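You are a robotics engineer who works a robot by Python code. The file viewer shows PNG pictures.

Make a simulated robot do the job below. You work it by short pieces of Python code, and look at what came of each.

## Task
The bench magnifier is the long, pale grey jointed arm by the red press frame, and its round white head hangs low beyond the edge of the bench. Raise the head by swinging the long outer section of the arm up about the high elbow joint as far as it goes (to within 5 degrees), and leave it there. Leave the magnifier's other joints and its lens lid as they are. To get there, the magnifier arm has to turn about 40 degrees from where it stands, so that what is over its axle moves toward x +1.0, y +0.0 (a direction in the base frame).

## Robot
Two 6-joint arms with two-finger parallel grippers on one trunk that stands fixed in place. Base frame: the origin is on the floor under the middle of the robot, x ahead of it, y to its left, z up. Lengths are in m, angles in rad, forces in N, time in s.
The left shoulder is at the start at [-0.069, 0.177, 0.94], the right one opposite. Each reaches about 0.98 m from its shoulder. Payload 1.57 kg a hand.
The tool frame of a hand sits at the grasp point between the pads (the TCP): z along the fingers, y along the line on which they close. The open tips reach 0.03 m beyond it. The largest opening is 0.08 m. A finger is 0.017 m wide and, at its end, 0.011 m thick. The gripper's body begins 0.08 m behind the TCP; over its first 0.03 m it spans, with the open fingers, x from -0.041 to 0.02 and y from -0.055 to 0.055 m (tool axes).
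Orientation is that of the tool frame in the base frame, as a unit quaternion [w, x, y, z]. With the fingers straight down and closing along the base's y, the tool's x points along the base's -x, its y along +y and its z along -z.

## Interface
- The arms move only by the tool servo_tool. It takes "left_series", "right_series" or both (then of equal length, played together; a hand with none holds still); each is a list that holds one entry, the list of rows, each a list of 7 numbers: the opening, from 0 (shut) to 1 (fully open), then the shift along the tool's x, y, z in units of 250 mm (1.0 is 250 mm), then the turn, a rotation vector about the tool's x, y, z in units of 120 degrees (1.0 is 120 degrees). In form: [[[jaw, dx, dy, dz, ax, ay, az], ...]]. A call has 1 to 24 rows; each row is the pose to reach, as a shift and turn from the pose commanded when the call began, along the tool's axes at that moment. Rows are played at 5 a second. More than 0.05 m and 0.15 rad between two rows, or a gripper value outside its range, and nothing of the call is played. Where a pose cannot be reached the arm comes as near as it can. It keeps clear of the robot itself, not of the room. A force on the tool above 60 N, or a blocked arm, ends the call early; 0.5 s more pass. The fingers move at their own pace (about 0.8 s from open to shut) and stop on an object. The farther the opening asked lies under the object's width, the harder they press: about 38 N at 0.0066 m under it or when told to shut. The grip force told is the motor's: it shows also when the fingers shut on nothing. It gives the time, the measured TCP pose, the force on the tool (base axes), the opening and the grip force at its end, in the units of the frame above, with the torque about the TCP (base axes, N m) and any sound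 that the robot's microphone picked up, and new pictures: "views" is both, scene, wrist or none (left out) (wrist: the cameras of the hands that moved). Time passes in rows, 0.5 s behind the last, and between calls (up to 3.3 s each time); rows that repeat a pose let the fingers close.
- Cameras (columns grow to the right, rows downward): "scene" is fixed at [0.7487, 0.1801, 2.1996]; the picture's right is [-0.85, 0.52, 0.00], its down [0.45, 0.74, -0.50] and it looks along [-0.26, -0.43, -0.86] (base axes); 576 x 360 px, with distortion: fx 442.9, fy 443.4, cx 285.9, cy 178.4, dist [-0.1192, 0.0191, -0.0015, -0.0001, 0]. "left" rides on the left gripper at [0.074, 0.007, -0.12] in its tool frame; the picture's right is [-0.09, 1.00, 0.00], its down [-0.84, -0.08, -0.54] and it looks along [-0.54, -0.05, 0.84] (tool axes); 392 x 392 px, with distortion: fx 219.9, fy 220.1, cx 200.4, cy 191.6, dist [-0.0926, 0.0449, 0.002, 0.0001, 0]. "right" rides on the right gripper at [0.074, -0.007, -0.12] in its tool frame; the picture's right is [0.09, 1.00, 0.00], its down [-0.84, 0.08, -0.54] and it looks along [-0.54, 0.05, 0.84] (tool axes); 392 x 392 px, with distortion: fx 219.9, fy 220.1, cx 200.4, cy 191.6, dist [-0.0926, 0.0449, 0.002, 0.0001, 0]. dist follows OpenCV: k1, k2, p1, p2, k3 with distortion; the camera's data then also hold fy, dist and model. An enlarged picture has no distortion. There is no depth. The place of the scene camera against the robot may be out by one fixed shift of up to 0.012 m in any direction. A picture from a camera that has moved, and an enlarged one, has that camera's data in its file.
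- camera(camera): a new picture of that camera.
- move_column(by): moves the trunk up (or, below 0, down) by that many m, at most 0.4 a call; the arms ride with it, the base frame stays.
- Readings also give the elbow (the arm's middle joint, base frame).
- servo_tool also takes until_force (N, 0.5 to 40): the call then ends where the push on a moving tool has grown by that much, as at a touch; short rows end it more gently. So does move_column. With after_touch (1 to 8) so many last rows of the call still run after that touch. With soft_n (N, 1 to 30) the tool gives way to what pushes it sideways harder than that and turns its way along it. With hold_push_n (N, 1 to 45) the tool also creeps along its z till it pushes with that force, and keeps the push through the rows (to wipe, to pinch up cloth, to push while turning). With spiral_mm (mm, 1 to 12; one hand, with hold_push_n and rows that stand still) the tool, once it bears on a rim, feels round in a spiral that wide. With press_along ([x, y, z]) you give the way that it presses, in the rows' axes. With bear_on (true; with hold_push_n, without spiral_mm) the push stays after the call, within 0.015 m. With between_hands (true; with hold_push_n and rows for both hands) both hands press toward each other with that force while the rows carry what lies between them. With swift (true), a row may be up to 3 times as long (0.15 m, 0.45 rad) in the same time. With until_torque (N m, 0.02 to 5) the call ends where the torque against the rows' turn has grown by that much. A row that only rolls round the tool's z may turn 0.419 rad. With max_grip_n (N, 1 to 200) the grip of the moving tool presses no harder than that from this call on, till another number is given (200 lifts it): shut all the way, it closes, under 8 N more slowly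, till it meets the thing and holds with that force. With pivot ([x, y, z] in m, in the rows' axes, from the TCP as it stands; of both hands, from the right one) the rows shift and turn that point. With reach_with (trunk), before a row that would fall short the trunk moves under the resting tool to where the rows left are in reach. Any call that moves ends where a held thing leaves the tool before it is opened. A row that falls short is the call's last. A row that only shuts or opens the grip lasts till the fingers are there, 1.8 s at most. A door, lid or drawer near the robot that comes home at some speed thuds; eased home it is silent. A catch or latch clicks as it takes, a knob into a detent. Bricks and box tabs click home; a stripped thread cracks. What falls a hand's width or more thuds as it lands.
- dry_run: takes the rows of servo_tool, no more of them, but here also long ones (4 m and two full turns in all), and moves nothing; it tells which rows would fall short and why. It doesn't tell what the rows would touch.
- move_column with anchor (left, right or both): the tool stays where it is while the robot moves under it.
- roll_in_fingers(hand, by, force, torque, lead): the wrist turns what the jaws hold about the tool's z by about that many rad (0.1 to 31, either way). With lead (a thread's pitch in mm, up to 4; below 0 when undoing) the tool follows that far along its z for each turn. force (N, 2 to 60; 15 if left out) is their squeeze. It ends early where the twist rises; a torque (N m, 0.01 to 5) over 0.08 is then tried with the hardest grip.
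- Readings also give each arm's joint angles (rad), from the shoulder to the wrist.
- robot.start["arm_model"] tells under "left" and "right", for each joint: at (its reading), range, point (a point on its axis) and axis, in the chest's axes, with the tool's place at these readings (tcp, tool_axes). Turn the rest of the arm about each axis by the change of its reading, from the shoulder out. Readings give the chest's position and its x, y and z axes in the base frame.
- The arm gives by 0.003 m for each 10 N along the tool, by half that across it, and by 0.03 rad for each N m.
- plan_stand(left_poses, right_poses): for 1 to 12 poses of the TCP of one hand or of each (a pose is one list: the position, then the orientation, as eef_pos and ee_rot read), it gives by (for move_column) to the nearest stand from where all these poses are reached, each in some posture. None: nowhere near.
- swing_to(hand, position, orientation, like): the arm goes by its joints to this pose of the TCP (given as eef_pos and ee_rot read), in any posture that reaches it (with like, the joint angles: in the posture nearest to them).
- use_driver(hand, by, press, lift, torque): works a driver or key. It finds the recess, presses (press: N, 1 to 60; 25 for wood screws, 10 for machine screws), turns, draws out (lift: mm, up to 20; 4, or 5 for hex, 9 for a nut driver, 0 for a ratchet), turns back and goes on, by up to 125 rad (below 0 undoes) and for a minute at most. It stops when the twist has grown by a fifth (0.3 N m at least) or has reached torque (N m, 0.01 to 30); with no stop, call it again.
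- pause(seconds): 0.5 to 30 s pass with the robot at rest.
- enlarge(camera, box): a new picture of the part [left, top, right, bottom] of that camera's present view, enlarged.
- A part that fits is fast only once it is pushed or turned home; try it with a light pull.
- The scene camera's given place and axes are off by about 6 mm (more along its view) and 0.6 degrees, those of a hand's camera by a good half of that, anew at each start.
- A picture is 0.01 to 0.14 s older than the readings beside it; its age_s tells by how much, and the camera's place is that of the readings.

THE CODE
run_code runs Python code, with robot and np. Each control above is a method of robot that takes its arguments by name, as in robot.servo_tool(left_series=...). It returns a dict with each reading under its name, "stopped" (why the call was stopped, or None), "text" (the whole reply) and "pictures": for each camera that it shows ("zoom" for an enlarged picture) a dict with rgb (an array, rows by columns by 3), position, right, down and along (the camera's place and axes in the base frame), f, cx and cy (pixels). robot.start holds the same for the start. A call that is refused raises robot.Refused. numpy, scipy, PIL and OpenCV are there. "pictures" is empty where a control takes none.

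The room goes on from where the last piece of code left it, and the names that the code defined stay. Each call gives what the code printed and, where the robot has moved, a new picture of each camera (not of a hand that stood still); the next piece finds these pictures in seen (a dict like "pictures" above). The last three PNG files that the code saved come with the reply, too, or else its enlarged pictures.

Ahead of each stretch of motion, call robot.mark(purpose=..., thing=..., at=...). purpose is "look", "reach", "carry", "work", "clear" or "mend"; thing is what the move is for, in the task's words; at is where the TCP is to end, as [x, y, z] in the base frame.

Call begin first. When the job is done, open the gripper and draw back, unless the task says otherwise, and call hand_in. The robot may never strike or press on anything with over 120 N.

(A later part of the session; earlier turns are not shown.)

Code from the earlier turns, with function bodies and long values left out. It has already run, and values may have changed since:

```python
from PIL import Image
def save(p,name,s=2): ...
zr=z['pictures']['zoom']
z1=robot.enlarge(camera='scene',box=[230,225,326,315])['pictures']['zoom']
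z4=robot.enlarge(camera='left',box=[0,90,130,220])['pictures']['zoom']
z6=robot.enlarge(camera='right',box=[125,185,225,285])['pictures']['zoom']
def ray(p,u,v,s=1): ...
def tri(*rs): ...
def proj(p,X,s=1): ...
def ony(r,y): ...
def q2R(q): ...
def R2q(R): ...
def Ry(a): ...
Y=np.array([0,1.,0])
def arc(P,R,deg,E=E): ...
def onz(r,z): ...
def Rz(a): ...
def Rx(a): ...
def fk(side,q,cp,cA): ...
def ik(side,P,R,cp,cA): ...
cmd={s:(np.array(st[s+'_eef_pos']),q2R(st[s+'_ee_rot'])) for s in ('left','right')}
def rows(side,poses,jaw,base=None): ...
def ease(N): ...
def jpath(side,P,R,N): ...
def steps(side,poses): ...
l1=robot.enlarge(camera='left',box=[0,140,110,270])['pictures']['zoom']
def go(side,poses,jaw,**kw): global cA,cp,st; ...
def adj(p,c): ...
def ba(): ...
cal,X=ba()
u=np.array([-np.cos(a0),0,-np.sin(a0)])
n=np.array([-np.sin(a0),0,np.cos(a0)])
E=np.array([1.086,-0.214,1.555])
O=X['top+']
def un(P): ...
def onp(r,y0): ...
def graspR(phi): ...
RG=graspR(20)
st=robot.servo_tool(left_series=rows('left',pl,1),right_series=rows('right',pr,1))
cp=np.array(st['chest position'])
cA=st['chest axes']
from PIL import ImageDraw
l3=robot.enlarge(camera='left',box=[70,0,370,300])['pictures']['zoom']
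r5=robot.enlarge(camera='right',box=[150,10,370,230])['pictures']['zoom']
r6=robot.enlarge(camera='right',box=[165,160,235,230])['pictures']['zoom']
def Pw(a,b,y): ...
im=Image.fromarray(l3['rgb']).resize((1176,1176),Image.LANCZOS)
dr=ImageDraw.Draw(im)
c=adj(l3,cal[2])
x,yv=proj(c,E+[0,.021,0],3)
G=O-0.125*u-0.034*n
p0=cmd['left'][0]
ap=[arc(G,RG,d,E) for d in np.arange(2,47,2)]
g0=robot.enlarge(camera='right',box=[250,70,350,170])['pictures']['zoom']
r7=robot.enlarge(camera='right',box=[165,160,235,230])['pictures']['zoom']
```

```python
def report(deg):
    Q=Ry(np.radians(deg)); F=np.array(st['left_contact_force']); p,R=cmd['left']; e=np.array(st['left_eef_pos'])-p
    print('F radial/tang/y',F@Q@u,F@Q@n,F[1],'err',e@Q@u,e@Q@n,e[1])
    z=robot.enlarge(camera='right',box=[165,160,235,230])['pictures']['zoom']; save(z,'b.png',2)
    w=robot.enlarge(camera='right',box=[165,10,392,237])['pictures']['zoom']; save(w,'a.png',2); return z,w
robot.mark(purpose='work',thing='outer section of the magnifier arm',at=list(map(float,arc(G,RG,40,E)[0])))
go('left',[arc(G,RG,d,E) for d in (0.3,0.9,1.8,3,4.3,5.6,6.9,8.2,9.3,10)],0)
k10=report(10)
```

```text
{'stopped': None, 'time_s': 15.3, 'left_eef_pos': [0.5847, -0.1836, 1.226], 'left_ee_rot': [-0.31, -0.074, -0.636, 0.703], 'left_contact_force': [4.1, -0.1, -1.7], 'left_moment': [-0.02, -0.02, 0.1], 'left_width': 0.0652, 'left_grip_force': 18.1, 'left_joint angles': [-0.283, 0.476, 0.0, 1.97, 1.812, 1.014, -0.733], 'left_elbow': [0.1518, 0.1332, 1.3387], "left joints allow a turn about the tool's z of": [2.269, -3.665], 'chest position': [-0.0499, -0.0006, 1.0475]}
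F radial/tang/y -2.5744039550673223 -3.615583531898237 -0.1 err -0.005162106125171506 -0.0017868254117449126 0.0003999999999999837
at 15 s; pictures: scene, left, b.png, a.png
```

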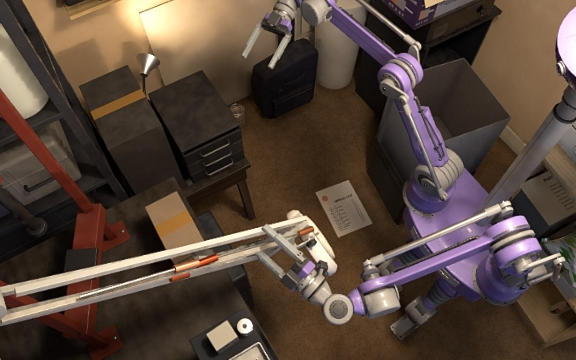

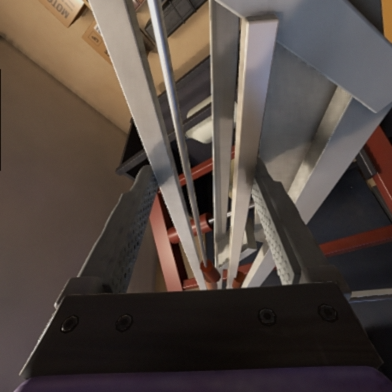

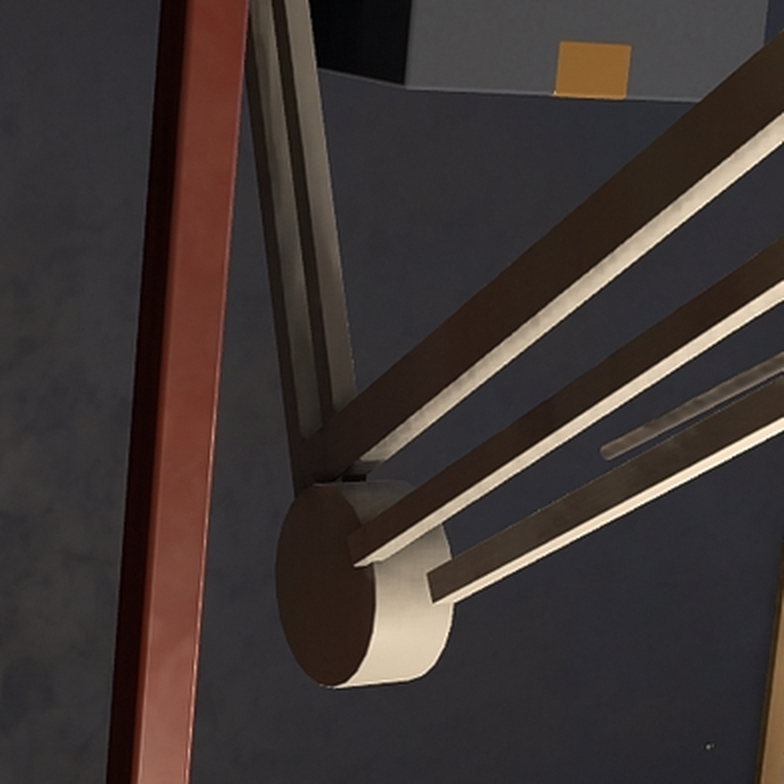

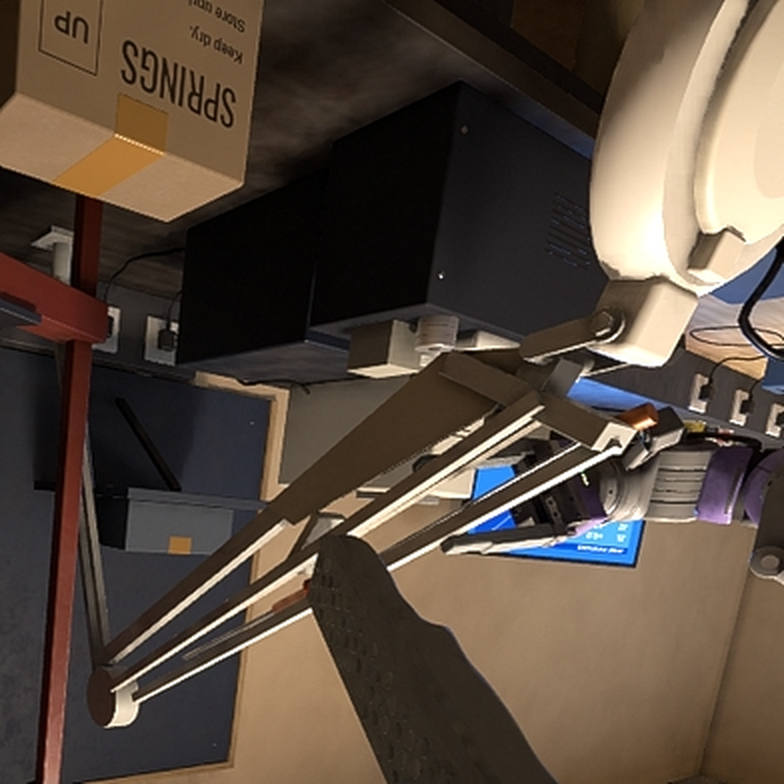

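```python
E2=E-0.011*n
p10,R10=cmd['left']; p10=p10-0.0005*(Ry(np.radians(10))@u)
go('left',[arc(p10,R10,22*t,E2) for t in ease(16)],0)
k32=report(32)
for P in [(0.6472,0,1.1431),(0.5847,0,1.226),st['left_eef_pos']]:
    d=np.array(P)-E2; print(np.hypot(d[0],d[2]),np.degrees(np.arctan2(d[2],-d[0])))
```

```text
{'stopped': None, 'time_s': 18.8, 'left_eef_pos': [0.4994, -0.1836, 1.4432], 'left_ee_rot': [-0.182, 0.063, -0.684, 0.704], 'left_contact_force': [3.5, -0.1, -6.1], 'left_moment': [-0.05, 0.28, 0.06], 'left_width': 0.0652, 'left_grip_force': 18.5, 'left_joint angles': [-0.353, 0.105, 0.0, 1.332, 1.679, 0.881, -0.3], 'left_elbow': [0.0402, 0.1641, 1.3846], "left joints allow a turn about the tool's z of": [2.618, -3.316], 'chest position': [-0.0497, -0.0006, 1.0475]}
F radial/tang/y -2.3844063224488643 -6.616238091957233 -0.1 err -0.0031134291180777863 0.0018274949890148317 0.0003999999999999837
0.6017139489057056 -42.14157893285007
0.6013905745219548 -32.2407845954619
0.6029366494963143 -9.896775758535552
at 19 s; pictures: scene, left, b.png, a.png
```

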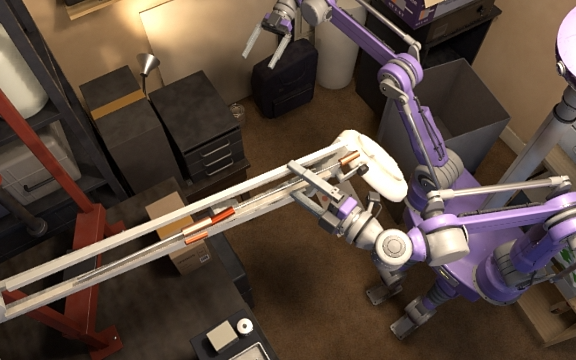

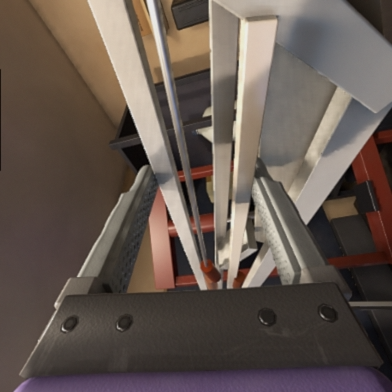

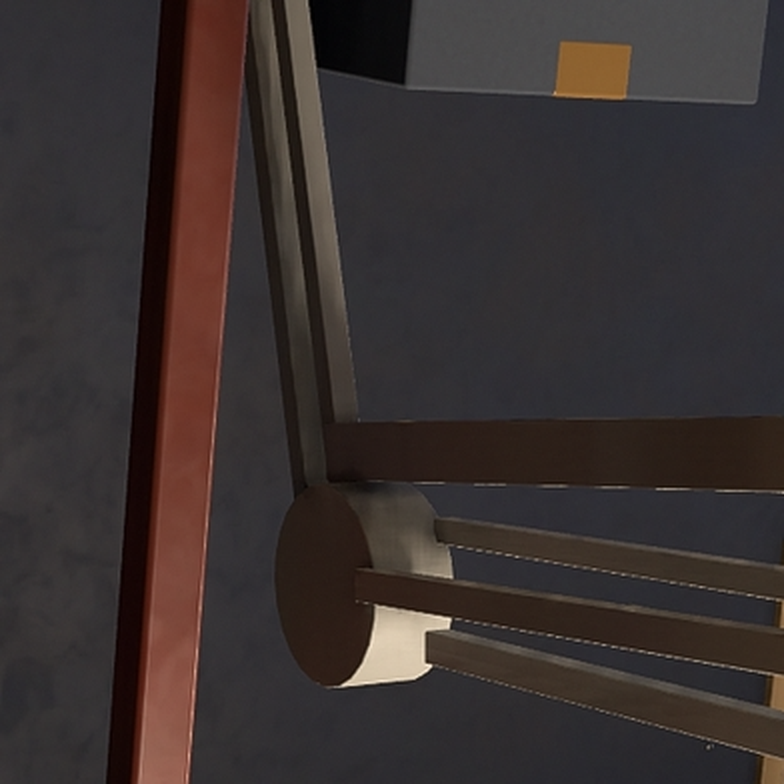

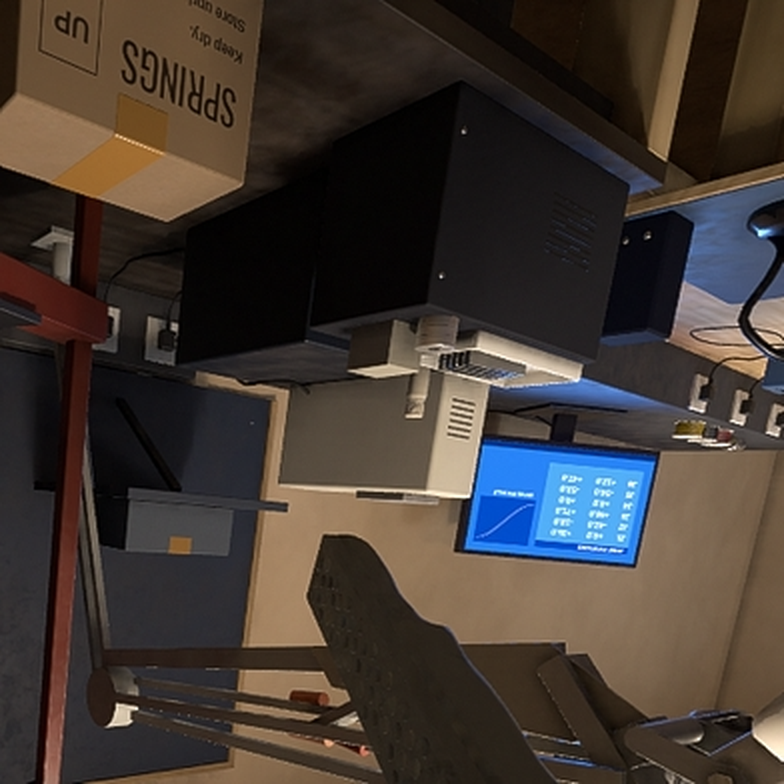

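```python
p32,R32=cmd['left']
ds=np.cumsum([0.47]*10+[0.32]*14); print(ds[-1])
go('left',[arc(p32,R32,d,E2) for d in ds],0,until_force=5)
print(st['text'])
def ang():
    d=np.array(st['left_eef_pos'])-E2; return np.hypot(d[0],d[2]),np.degrees(np.arctan2(d[2],-d[0]))+42.14
print(ang()); k40=report(ang()[1])
```

```text
9.180000000000001
{'stopped': "stopped in row 21 (left hand): the force on the tool changed by as much as was asked; the commanded pose now lies on the row's line, as far along as the tool got", 'time_s': 23.6, 'left_eef_pos': [0.4916, -0.1849, 1.5218], 'left_ee_rot': [-0.14, 0.112, -0.693, 0.699], 'left_contact_force': [5.0, -0.7, -3.8], 'left_moment': [-0.01, -0.11, 0.08], 'left_width': 0.0655, 'left_grip_force': 18.1, 'left_joint angles': [-0.37, 0.169, 0.0, 1.018, 1.627, 0.848, -0.145], 'left_elbow': [0.0578, 0.1556, 1.3787], "left joints allow a turn about the tool's z of": [2.793, -3.142], 'chest position': [-0.0505, -0.0, 1.0477]}
time_s: 23.6
left_eef_pos: [0.4916, -0.1849, 1.5218]
left_ee_rot: [-0.14, 0.112, -0.693, 0.699]
left_contact_force: [5.0, -0.7, -3.8]
left_moment: [-0.01, -0.11, 0.08]
left_width: 0.0655
left_grip_force: 18.1
left_joint angles: [-0.37, 0.169, 0.0, 1.018, 1.627, 0.848, -0.145]
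left_elbow: [0.0578, 0.1556, 1.3787]
right_eef_pos: [0.3048, -0.688, 1.2719]
right_ee_rot: [0.541, -0.208, 0.803, 0.14]
right_contact_force: [0.3, -0.1, 0.4]
right_moment: [-0.01, 0.02, -0.03]
right_width: 0.0799
right_grip_force: 0.1
right_joint angles: [1.374, 0.66, 0.0, 1.419, 1.239, 1.85, -1.703]
right_elbow: [0.0383, -0.3816, 1.3149]
left joints allow a turn about the tool's z of: [2.793, -3.142]
trunk travel left (down, up): [-0.324, 0.003]
chest position: [-0.0505, -0.0, 1.0477]
chest axes: [[0.9972, 0.0, -0.0752], [0.0, 1.0, 0.0002], [0.0752, -0.0002, 0.9972]]
heard: thud
stopped in row 21 (left hand): the force on the tool changed by as much as was asked; the commanded pose now lies on the row's line, as far along as the tool got
(np.float64(0.6022846330007942), np.float64(39.75829352861955))
F radial/tang/y -4.8456240171628755 -3.9949878453249794 -0.7 err 0.0 0.0 0.0
at 24 s; pictures: scene, left, b.png, a.png
```

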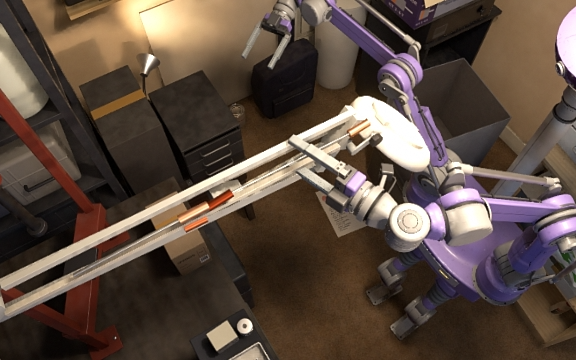

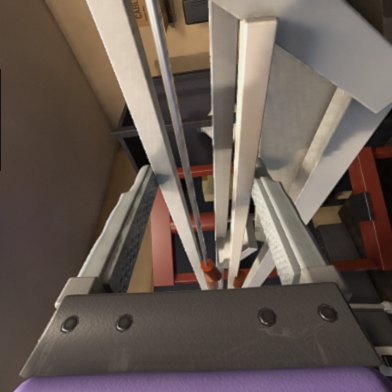

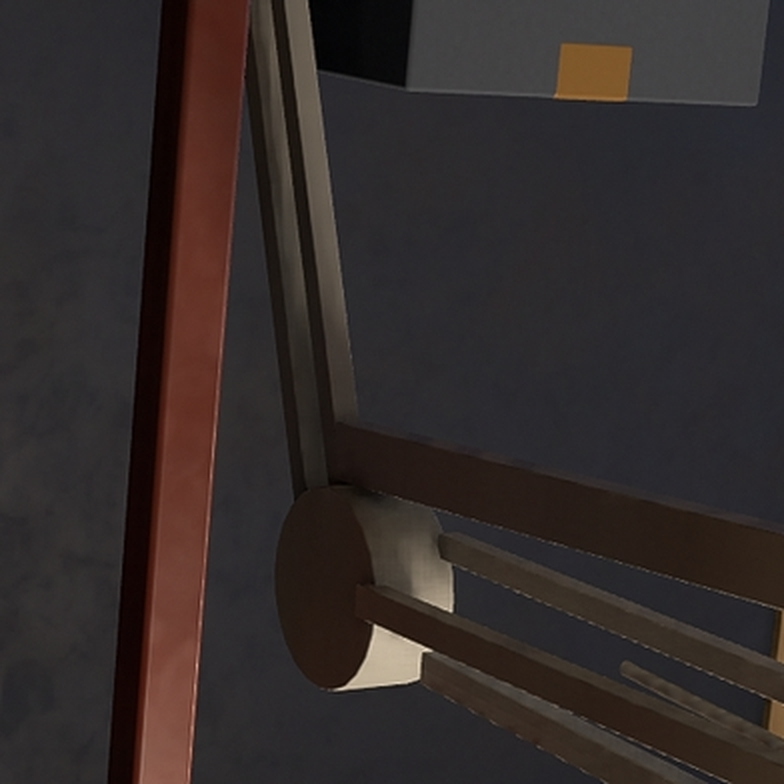

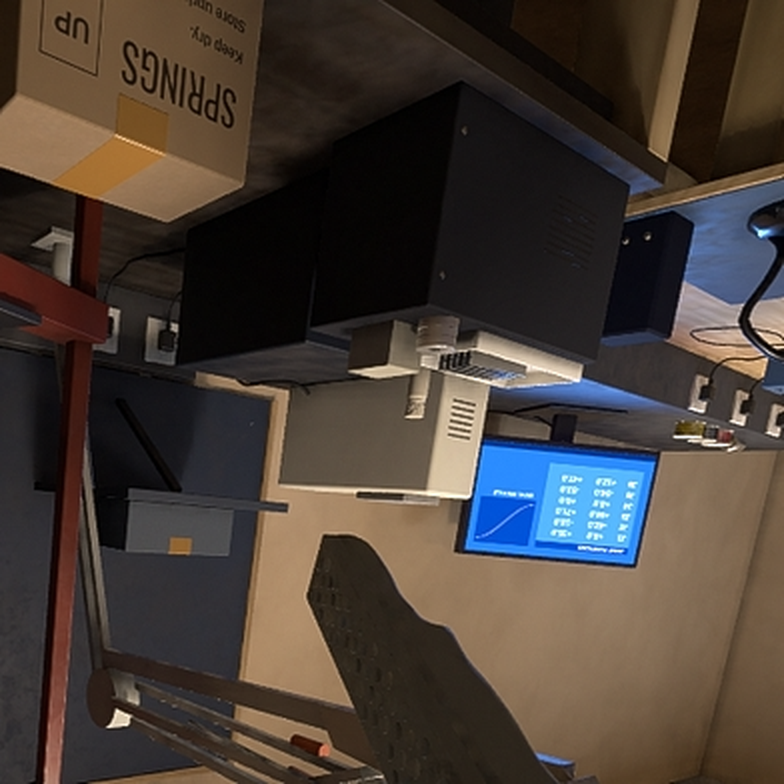

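```python
s1=robot.enlarge(camera='scene',box=[310,80,470,190])['pictures']['zoom']
# head model from start pictures
tab=tri(ray(adj(zr,cal[1]),392,100,2),ray(adj(z4,cal[2]),262,166,2))[0]
grip=tri(ray(adj(zr,cal[1]),414,94,2),ray(adj(z4,cal[2]),372,166,2))[0]
knob=tri(ray(adj(z1,cal[0]),632,378,2),ray(adj(z6,cal[1]),607,260,2),ray(adj(l1,cal[2]),220,110,2))[0]
print(tab,grip,knob)
hc=np.array([0.535,-0.206,0.862]); hd=np.array([-0.12,0,-1.]); hd/=np.linalg.norm(hd)
rim=[hc+0.112*(np.cos(t)*hd+np.sin(t)*Y) for t in np.linspace(0,2*np.pi,36,endpoint=False)]
def ov(p,deg,name):
    im=Image.fromarray(p['rgb']); im=im.resize((im.width*2,im.height*2),Image.LANCZOS); dr=ImageDraw.Draw(im); c=adj(p,cal[0])
    for P,col in [(q,'lime') for q in rim]+[(tab,'red'),(grip,'blue'),(knob,'yellow'),(X['top+'],'cyan')]:
        x,y=proj(c,arc(P,np.eye(3),deg,E2)[0],2); dr.ellipse([x-3,y-3,x+3,y+3],fill=col)
    im.save(name)
ov(z1,0,'a.png'); ov(s1,39.8,'b.png')
rp=fk('right',st['right_joint angles'],cp,cA)[0]
seg=np.array([rp[i]+(rp[i+1]-rp[i])*t for i in range(2) for t in np.linspace(0,1,30)])
print('head to right arm axis',min(np.linalg.norm(seg-arc(P,np.eye(3),39.8,E2)[0],axis=1).min() for P in rim+[grip,tab]))
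```

```text
[ 0.4979 -0.1956  0.784 ] [ 0.511  -0.1835  0.7343] [ 0.5483 -0.1583  1.0116]
head to right arm axis 0.15764314725388948
at 24 s; pictures: a.png, b.png
```

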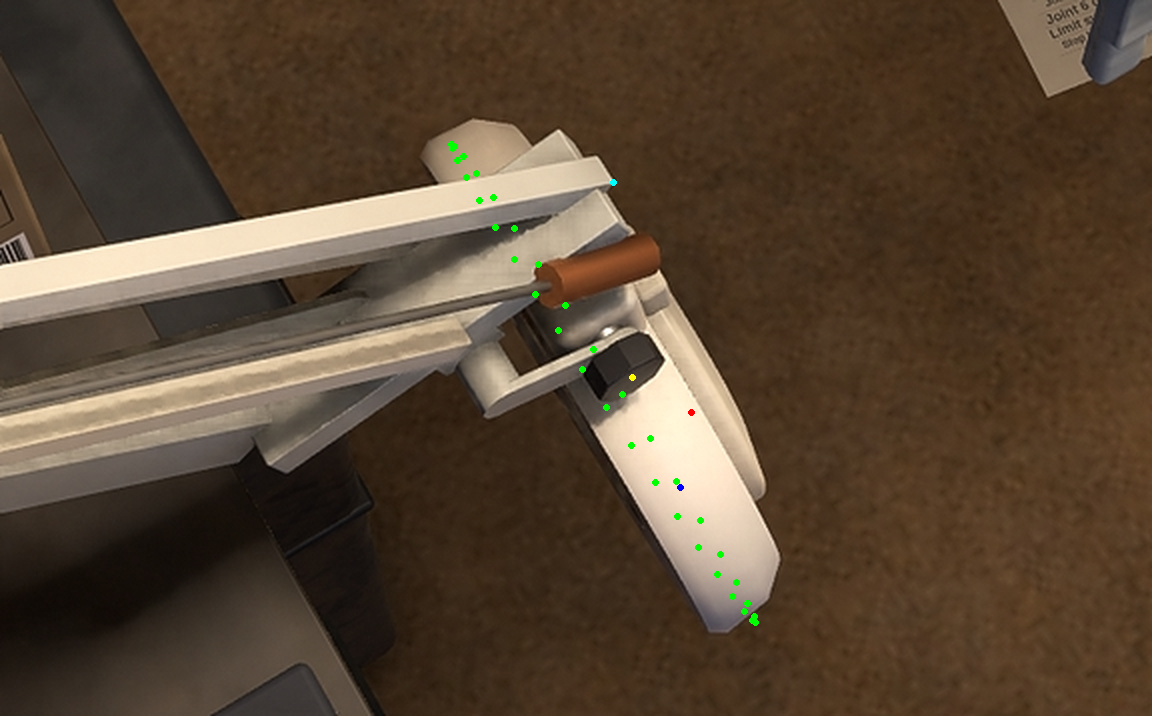

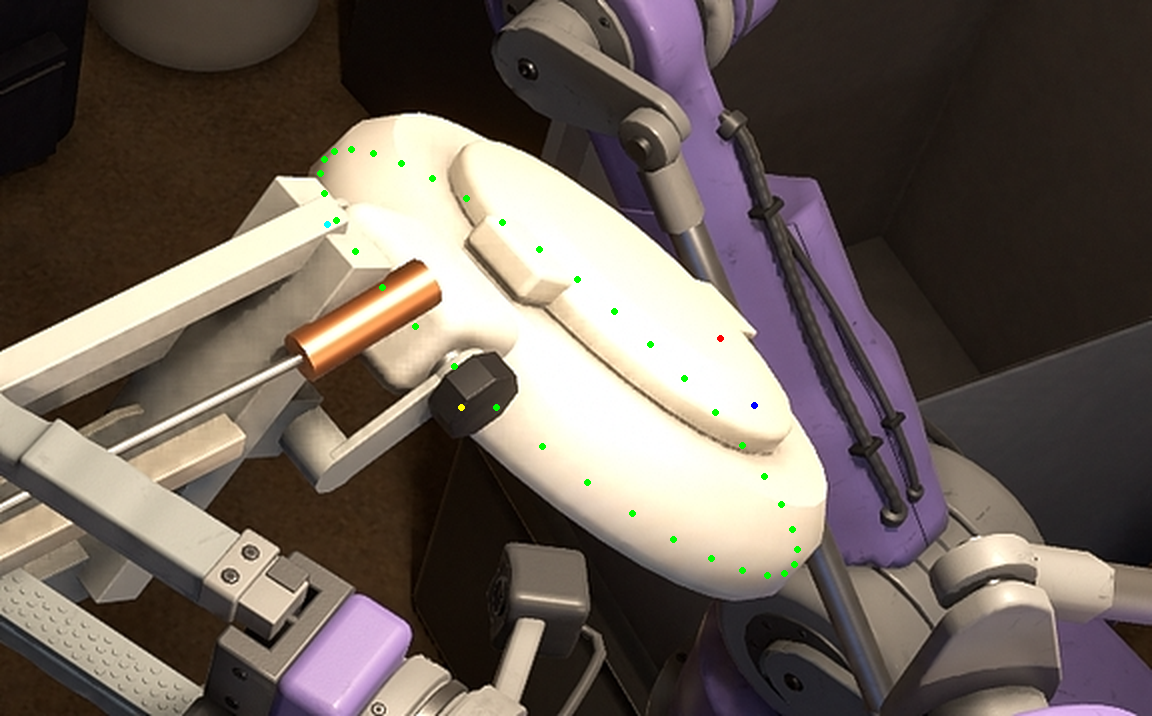

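```python
print('rod top',[onz(ray(adj(s1,cal[0]),640,145,2),h) for h in (1.30,1.33)],'grip',arc(grip,np.eye(3),39.8,E2)[0])
pe,Re=cmd['left']; OUT=pe-0.14*Re[:,2]
robot.mark(purpose='clear',thing='outer section of the magnifier arm',at=list(map(float,OUT)))
go('left',[(pe,Re)],1)
s2=robot.enlarge(camera='scene',box=[310,80,470,190])['pictures']['zoom']; ov(s2,39.8,'b.png')
po=[(pe+(OUT-pe)*t,Re) for t in ease(8)]
print(robot.dry_run(left_series=rows('left',po,1))['text'])
```

```text
rod top [array([ 0.0813, -0.3079,  1.3   ]), array([ 0.1032, -0.292 ,  1.33  ])] grip [ 0.1259 -0.1835  1.2953]
{'stopped': None, 'time_s': 25.1, 'left_eef_pos': [0.4903, -0.1839, 1.5233], 'left_ee_rot': [-0.138, 0.11, -0.692, 0.7], 'left_contact_force': [-0.3, -0.1, 0.1], 'left_mean force': [1.1, -0.17, -2.06], 'left_moment': [-0.01, 0.02, 0.05], 'left_width': 0.08, 'left_grip_force': 0.0, 'left_joint angles': [-0.367, 0.171, 0.0, 1.018, 1.628, 0.855, -0.143], 'left_elbow': [0.0595, 0.1551, 1.3799], "left joints allow a turn about the tool's z of": [2.793, -3.142], 'chest position': [-0.0507, -0.0005, 1.0473]}
every row is in reach
at 25 s; pictures: scene, left, b.png
```

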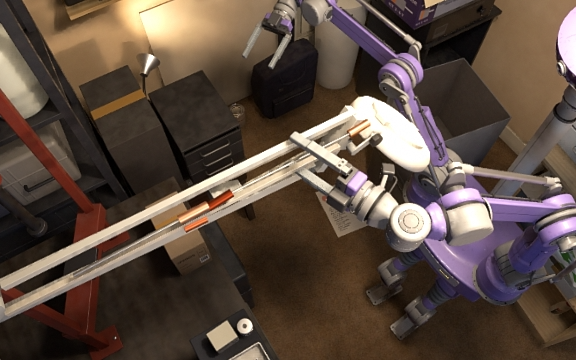

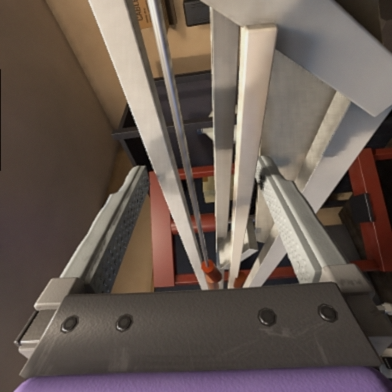

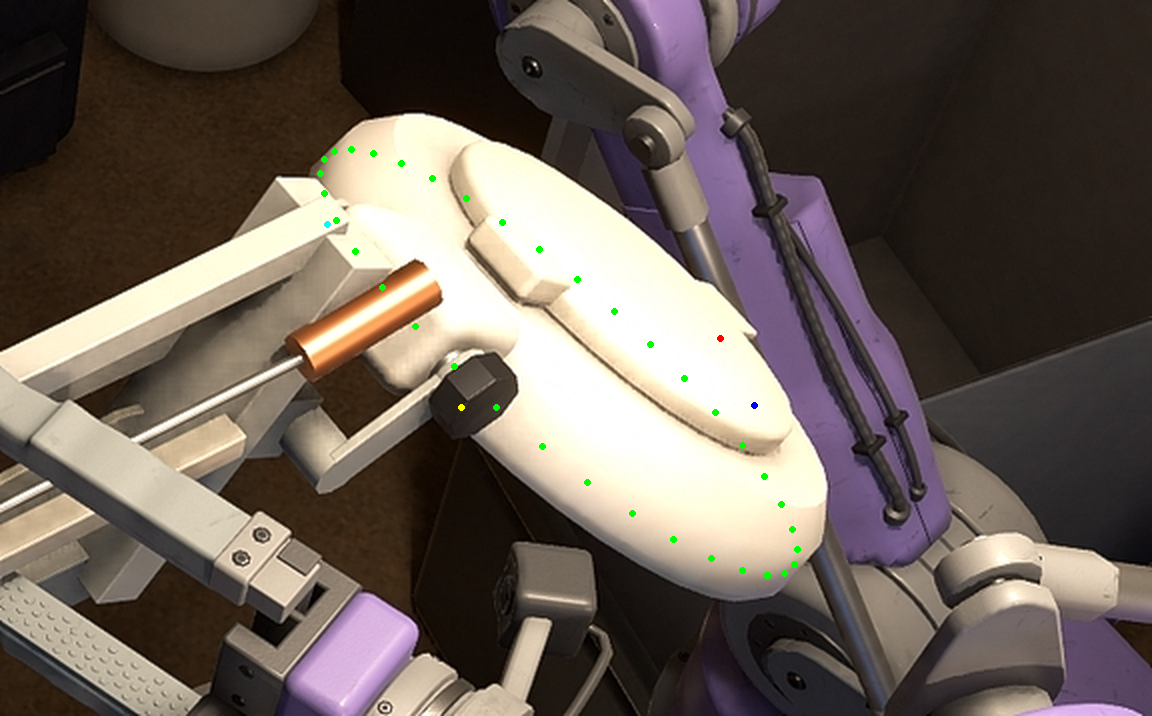

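```python
go('left',po,1); print([l for l in st['text'].splitlines() if 'heard' in l])
s3=robot.enlarge(camera='scene',box=[310,80,470,190])['pictures']['zoom']; ov(s3,39.8,'a.png')
save(robot.enlarge(camera='right',box=[165,160,235,230])['pictures']['zoom'],'b.png',2)
```

```text
{'stopped': None, 'time_s': 27.1, 'left_eef_pos': [0.4416, -0.0513, 1.5209], 'left_ee_rot': [-0.138, 0.11, -0.692, 0.7], 'left_contact_force': [-0.2, 1.2, 0.4], 'left_moment': [0.0, 0.01, 0.0], 'left_width': 0.08, 'left_grip_force': 0.0, 'left_joint angles': [-0.065, -0.072, 0.0, 1.054, 1.616, 1.157, -0.126], 'left_elbow': [-0.0227, 0.1816, 1.3882], "left joints allow a turn about the tool's z of": [2.793, -3.142], 'chest position': [-0.0506, -0.0004, 1.0473]}
[]
at 27 s; pictures: scene, left, a.png, b.png
```

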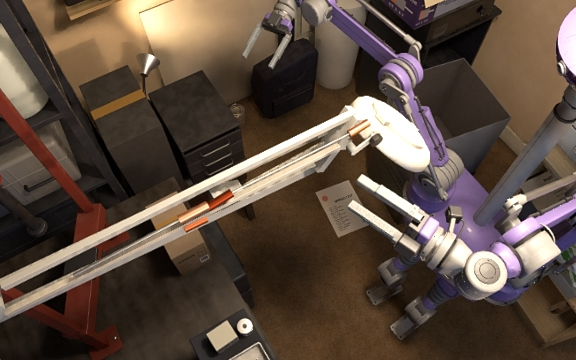

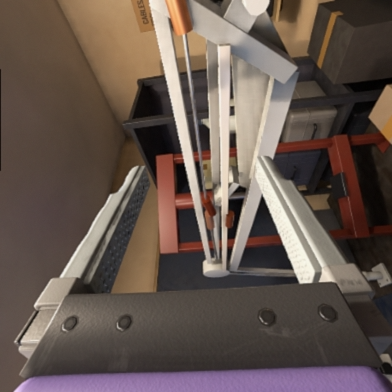

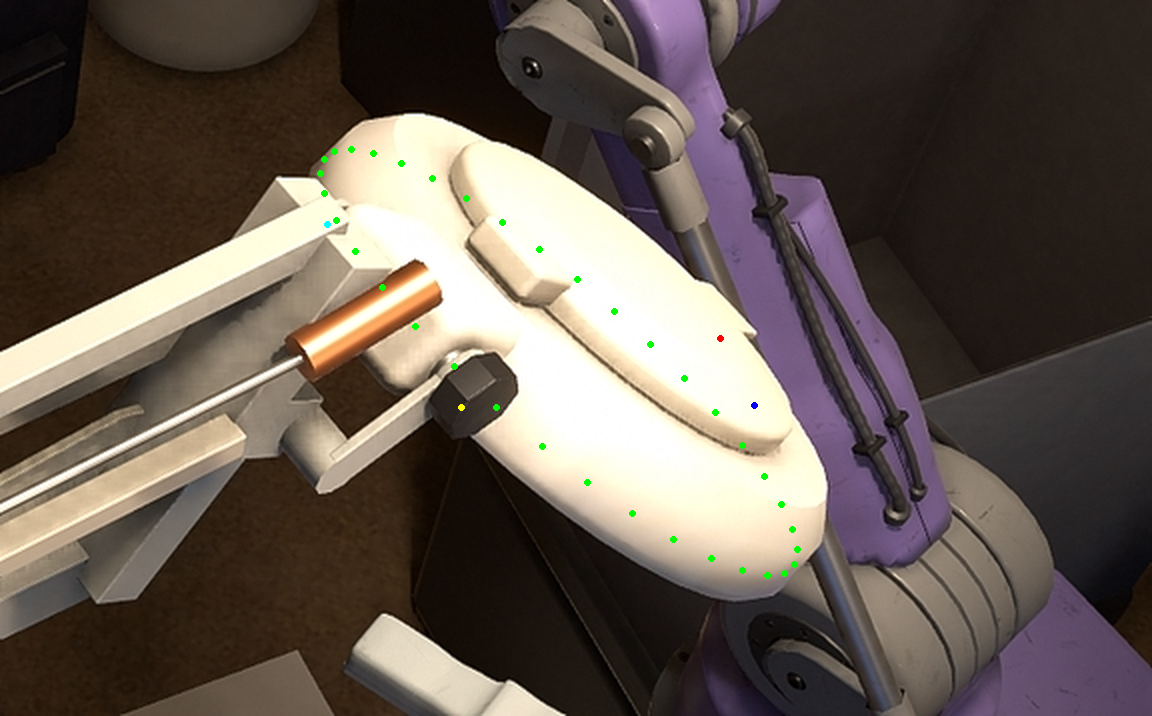

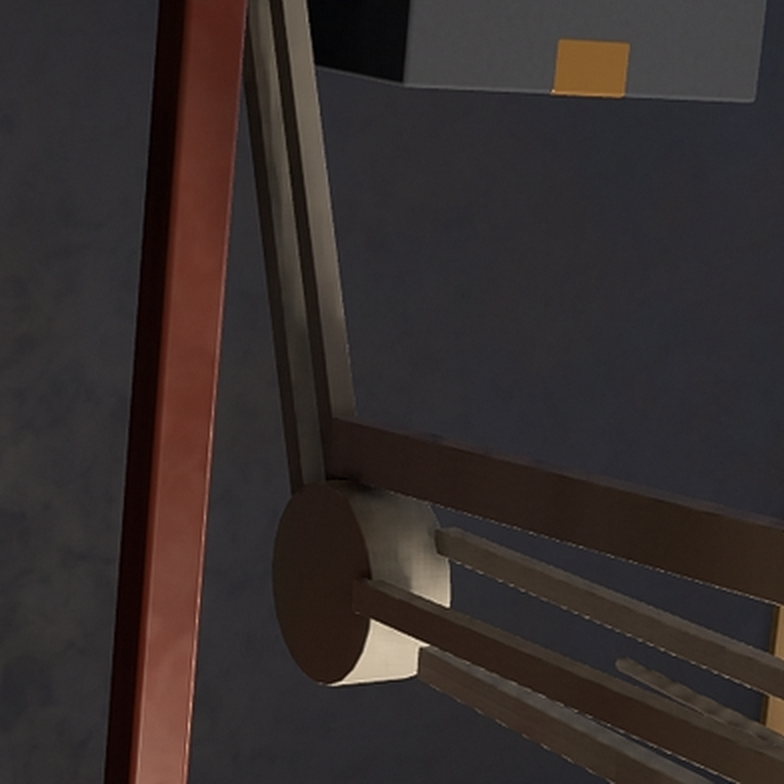

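Request:
hand_in()

```text
Handed in.
```

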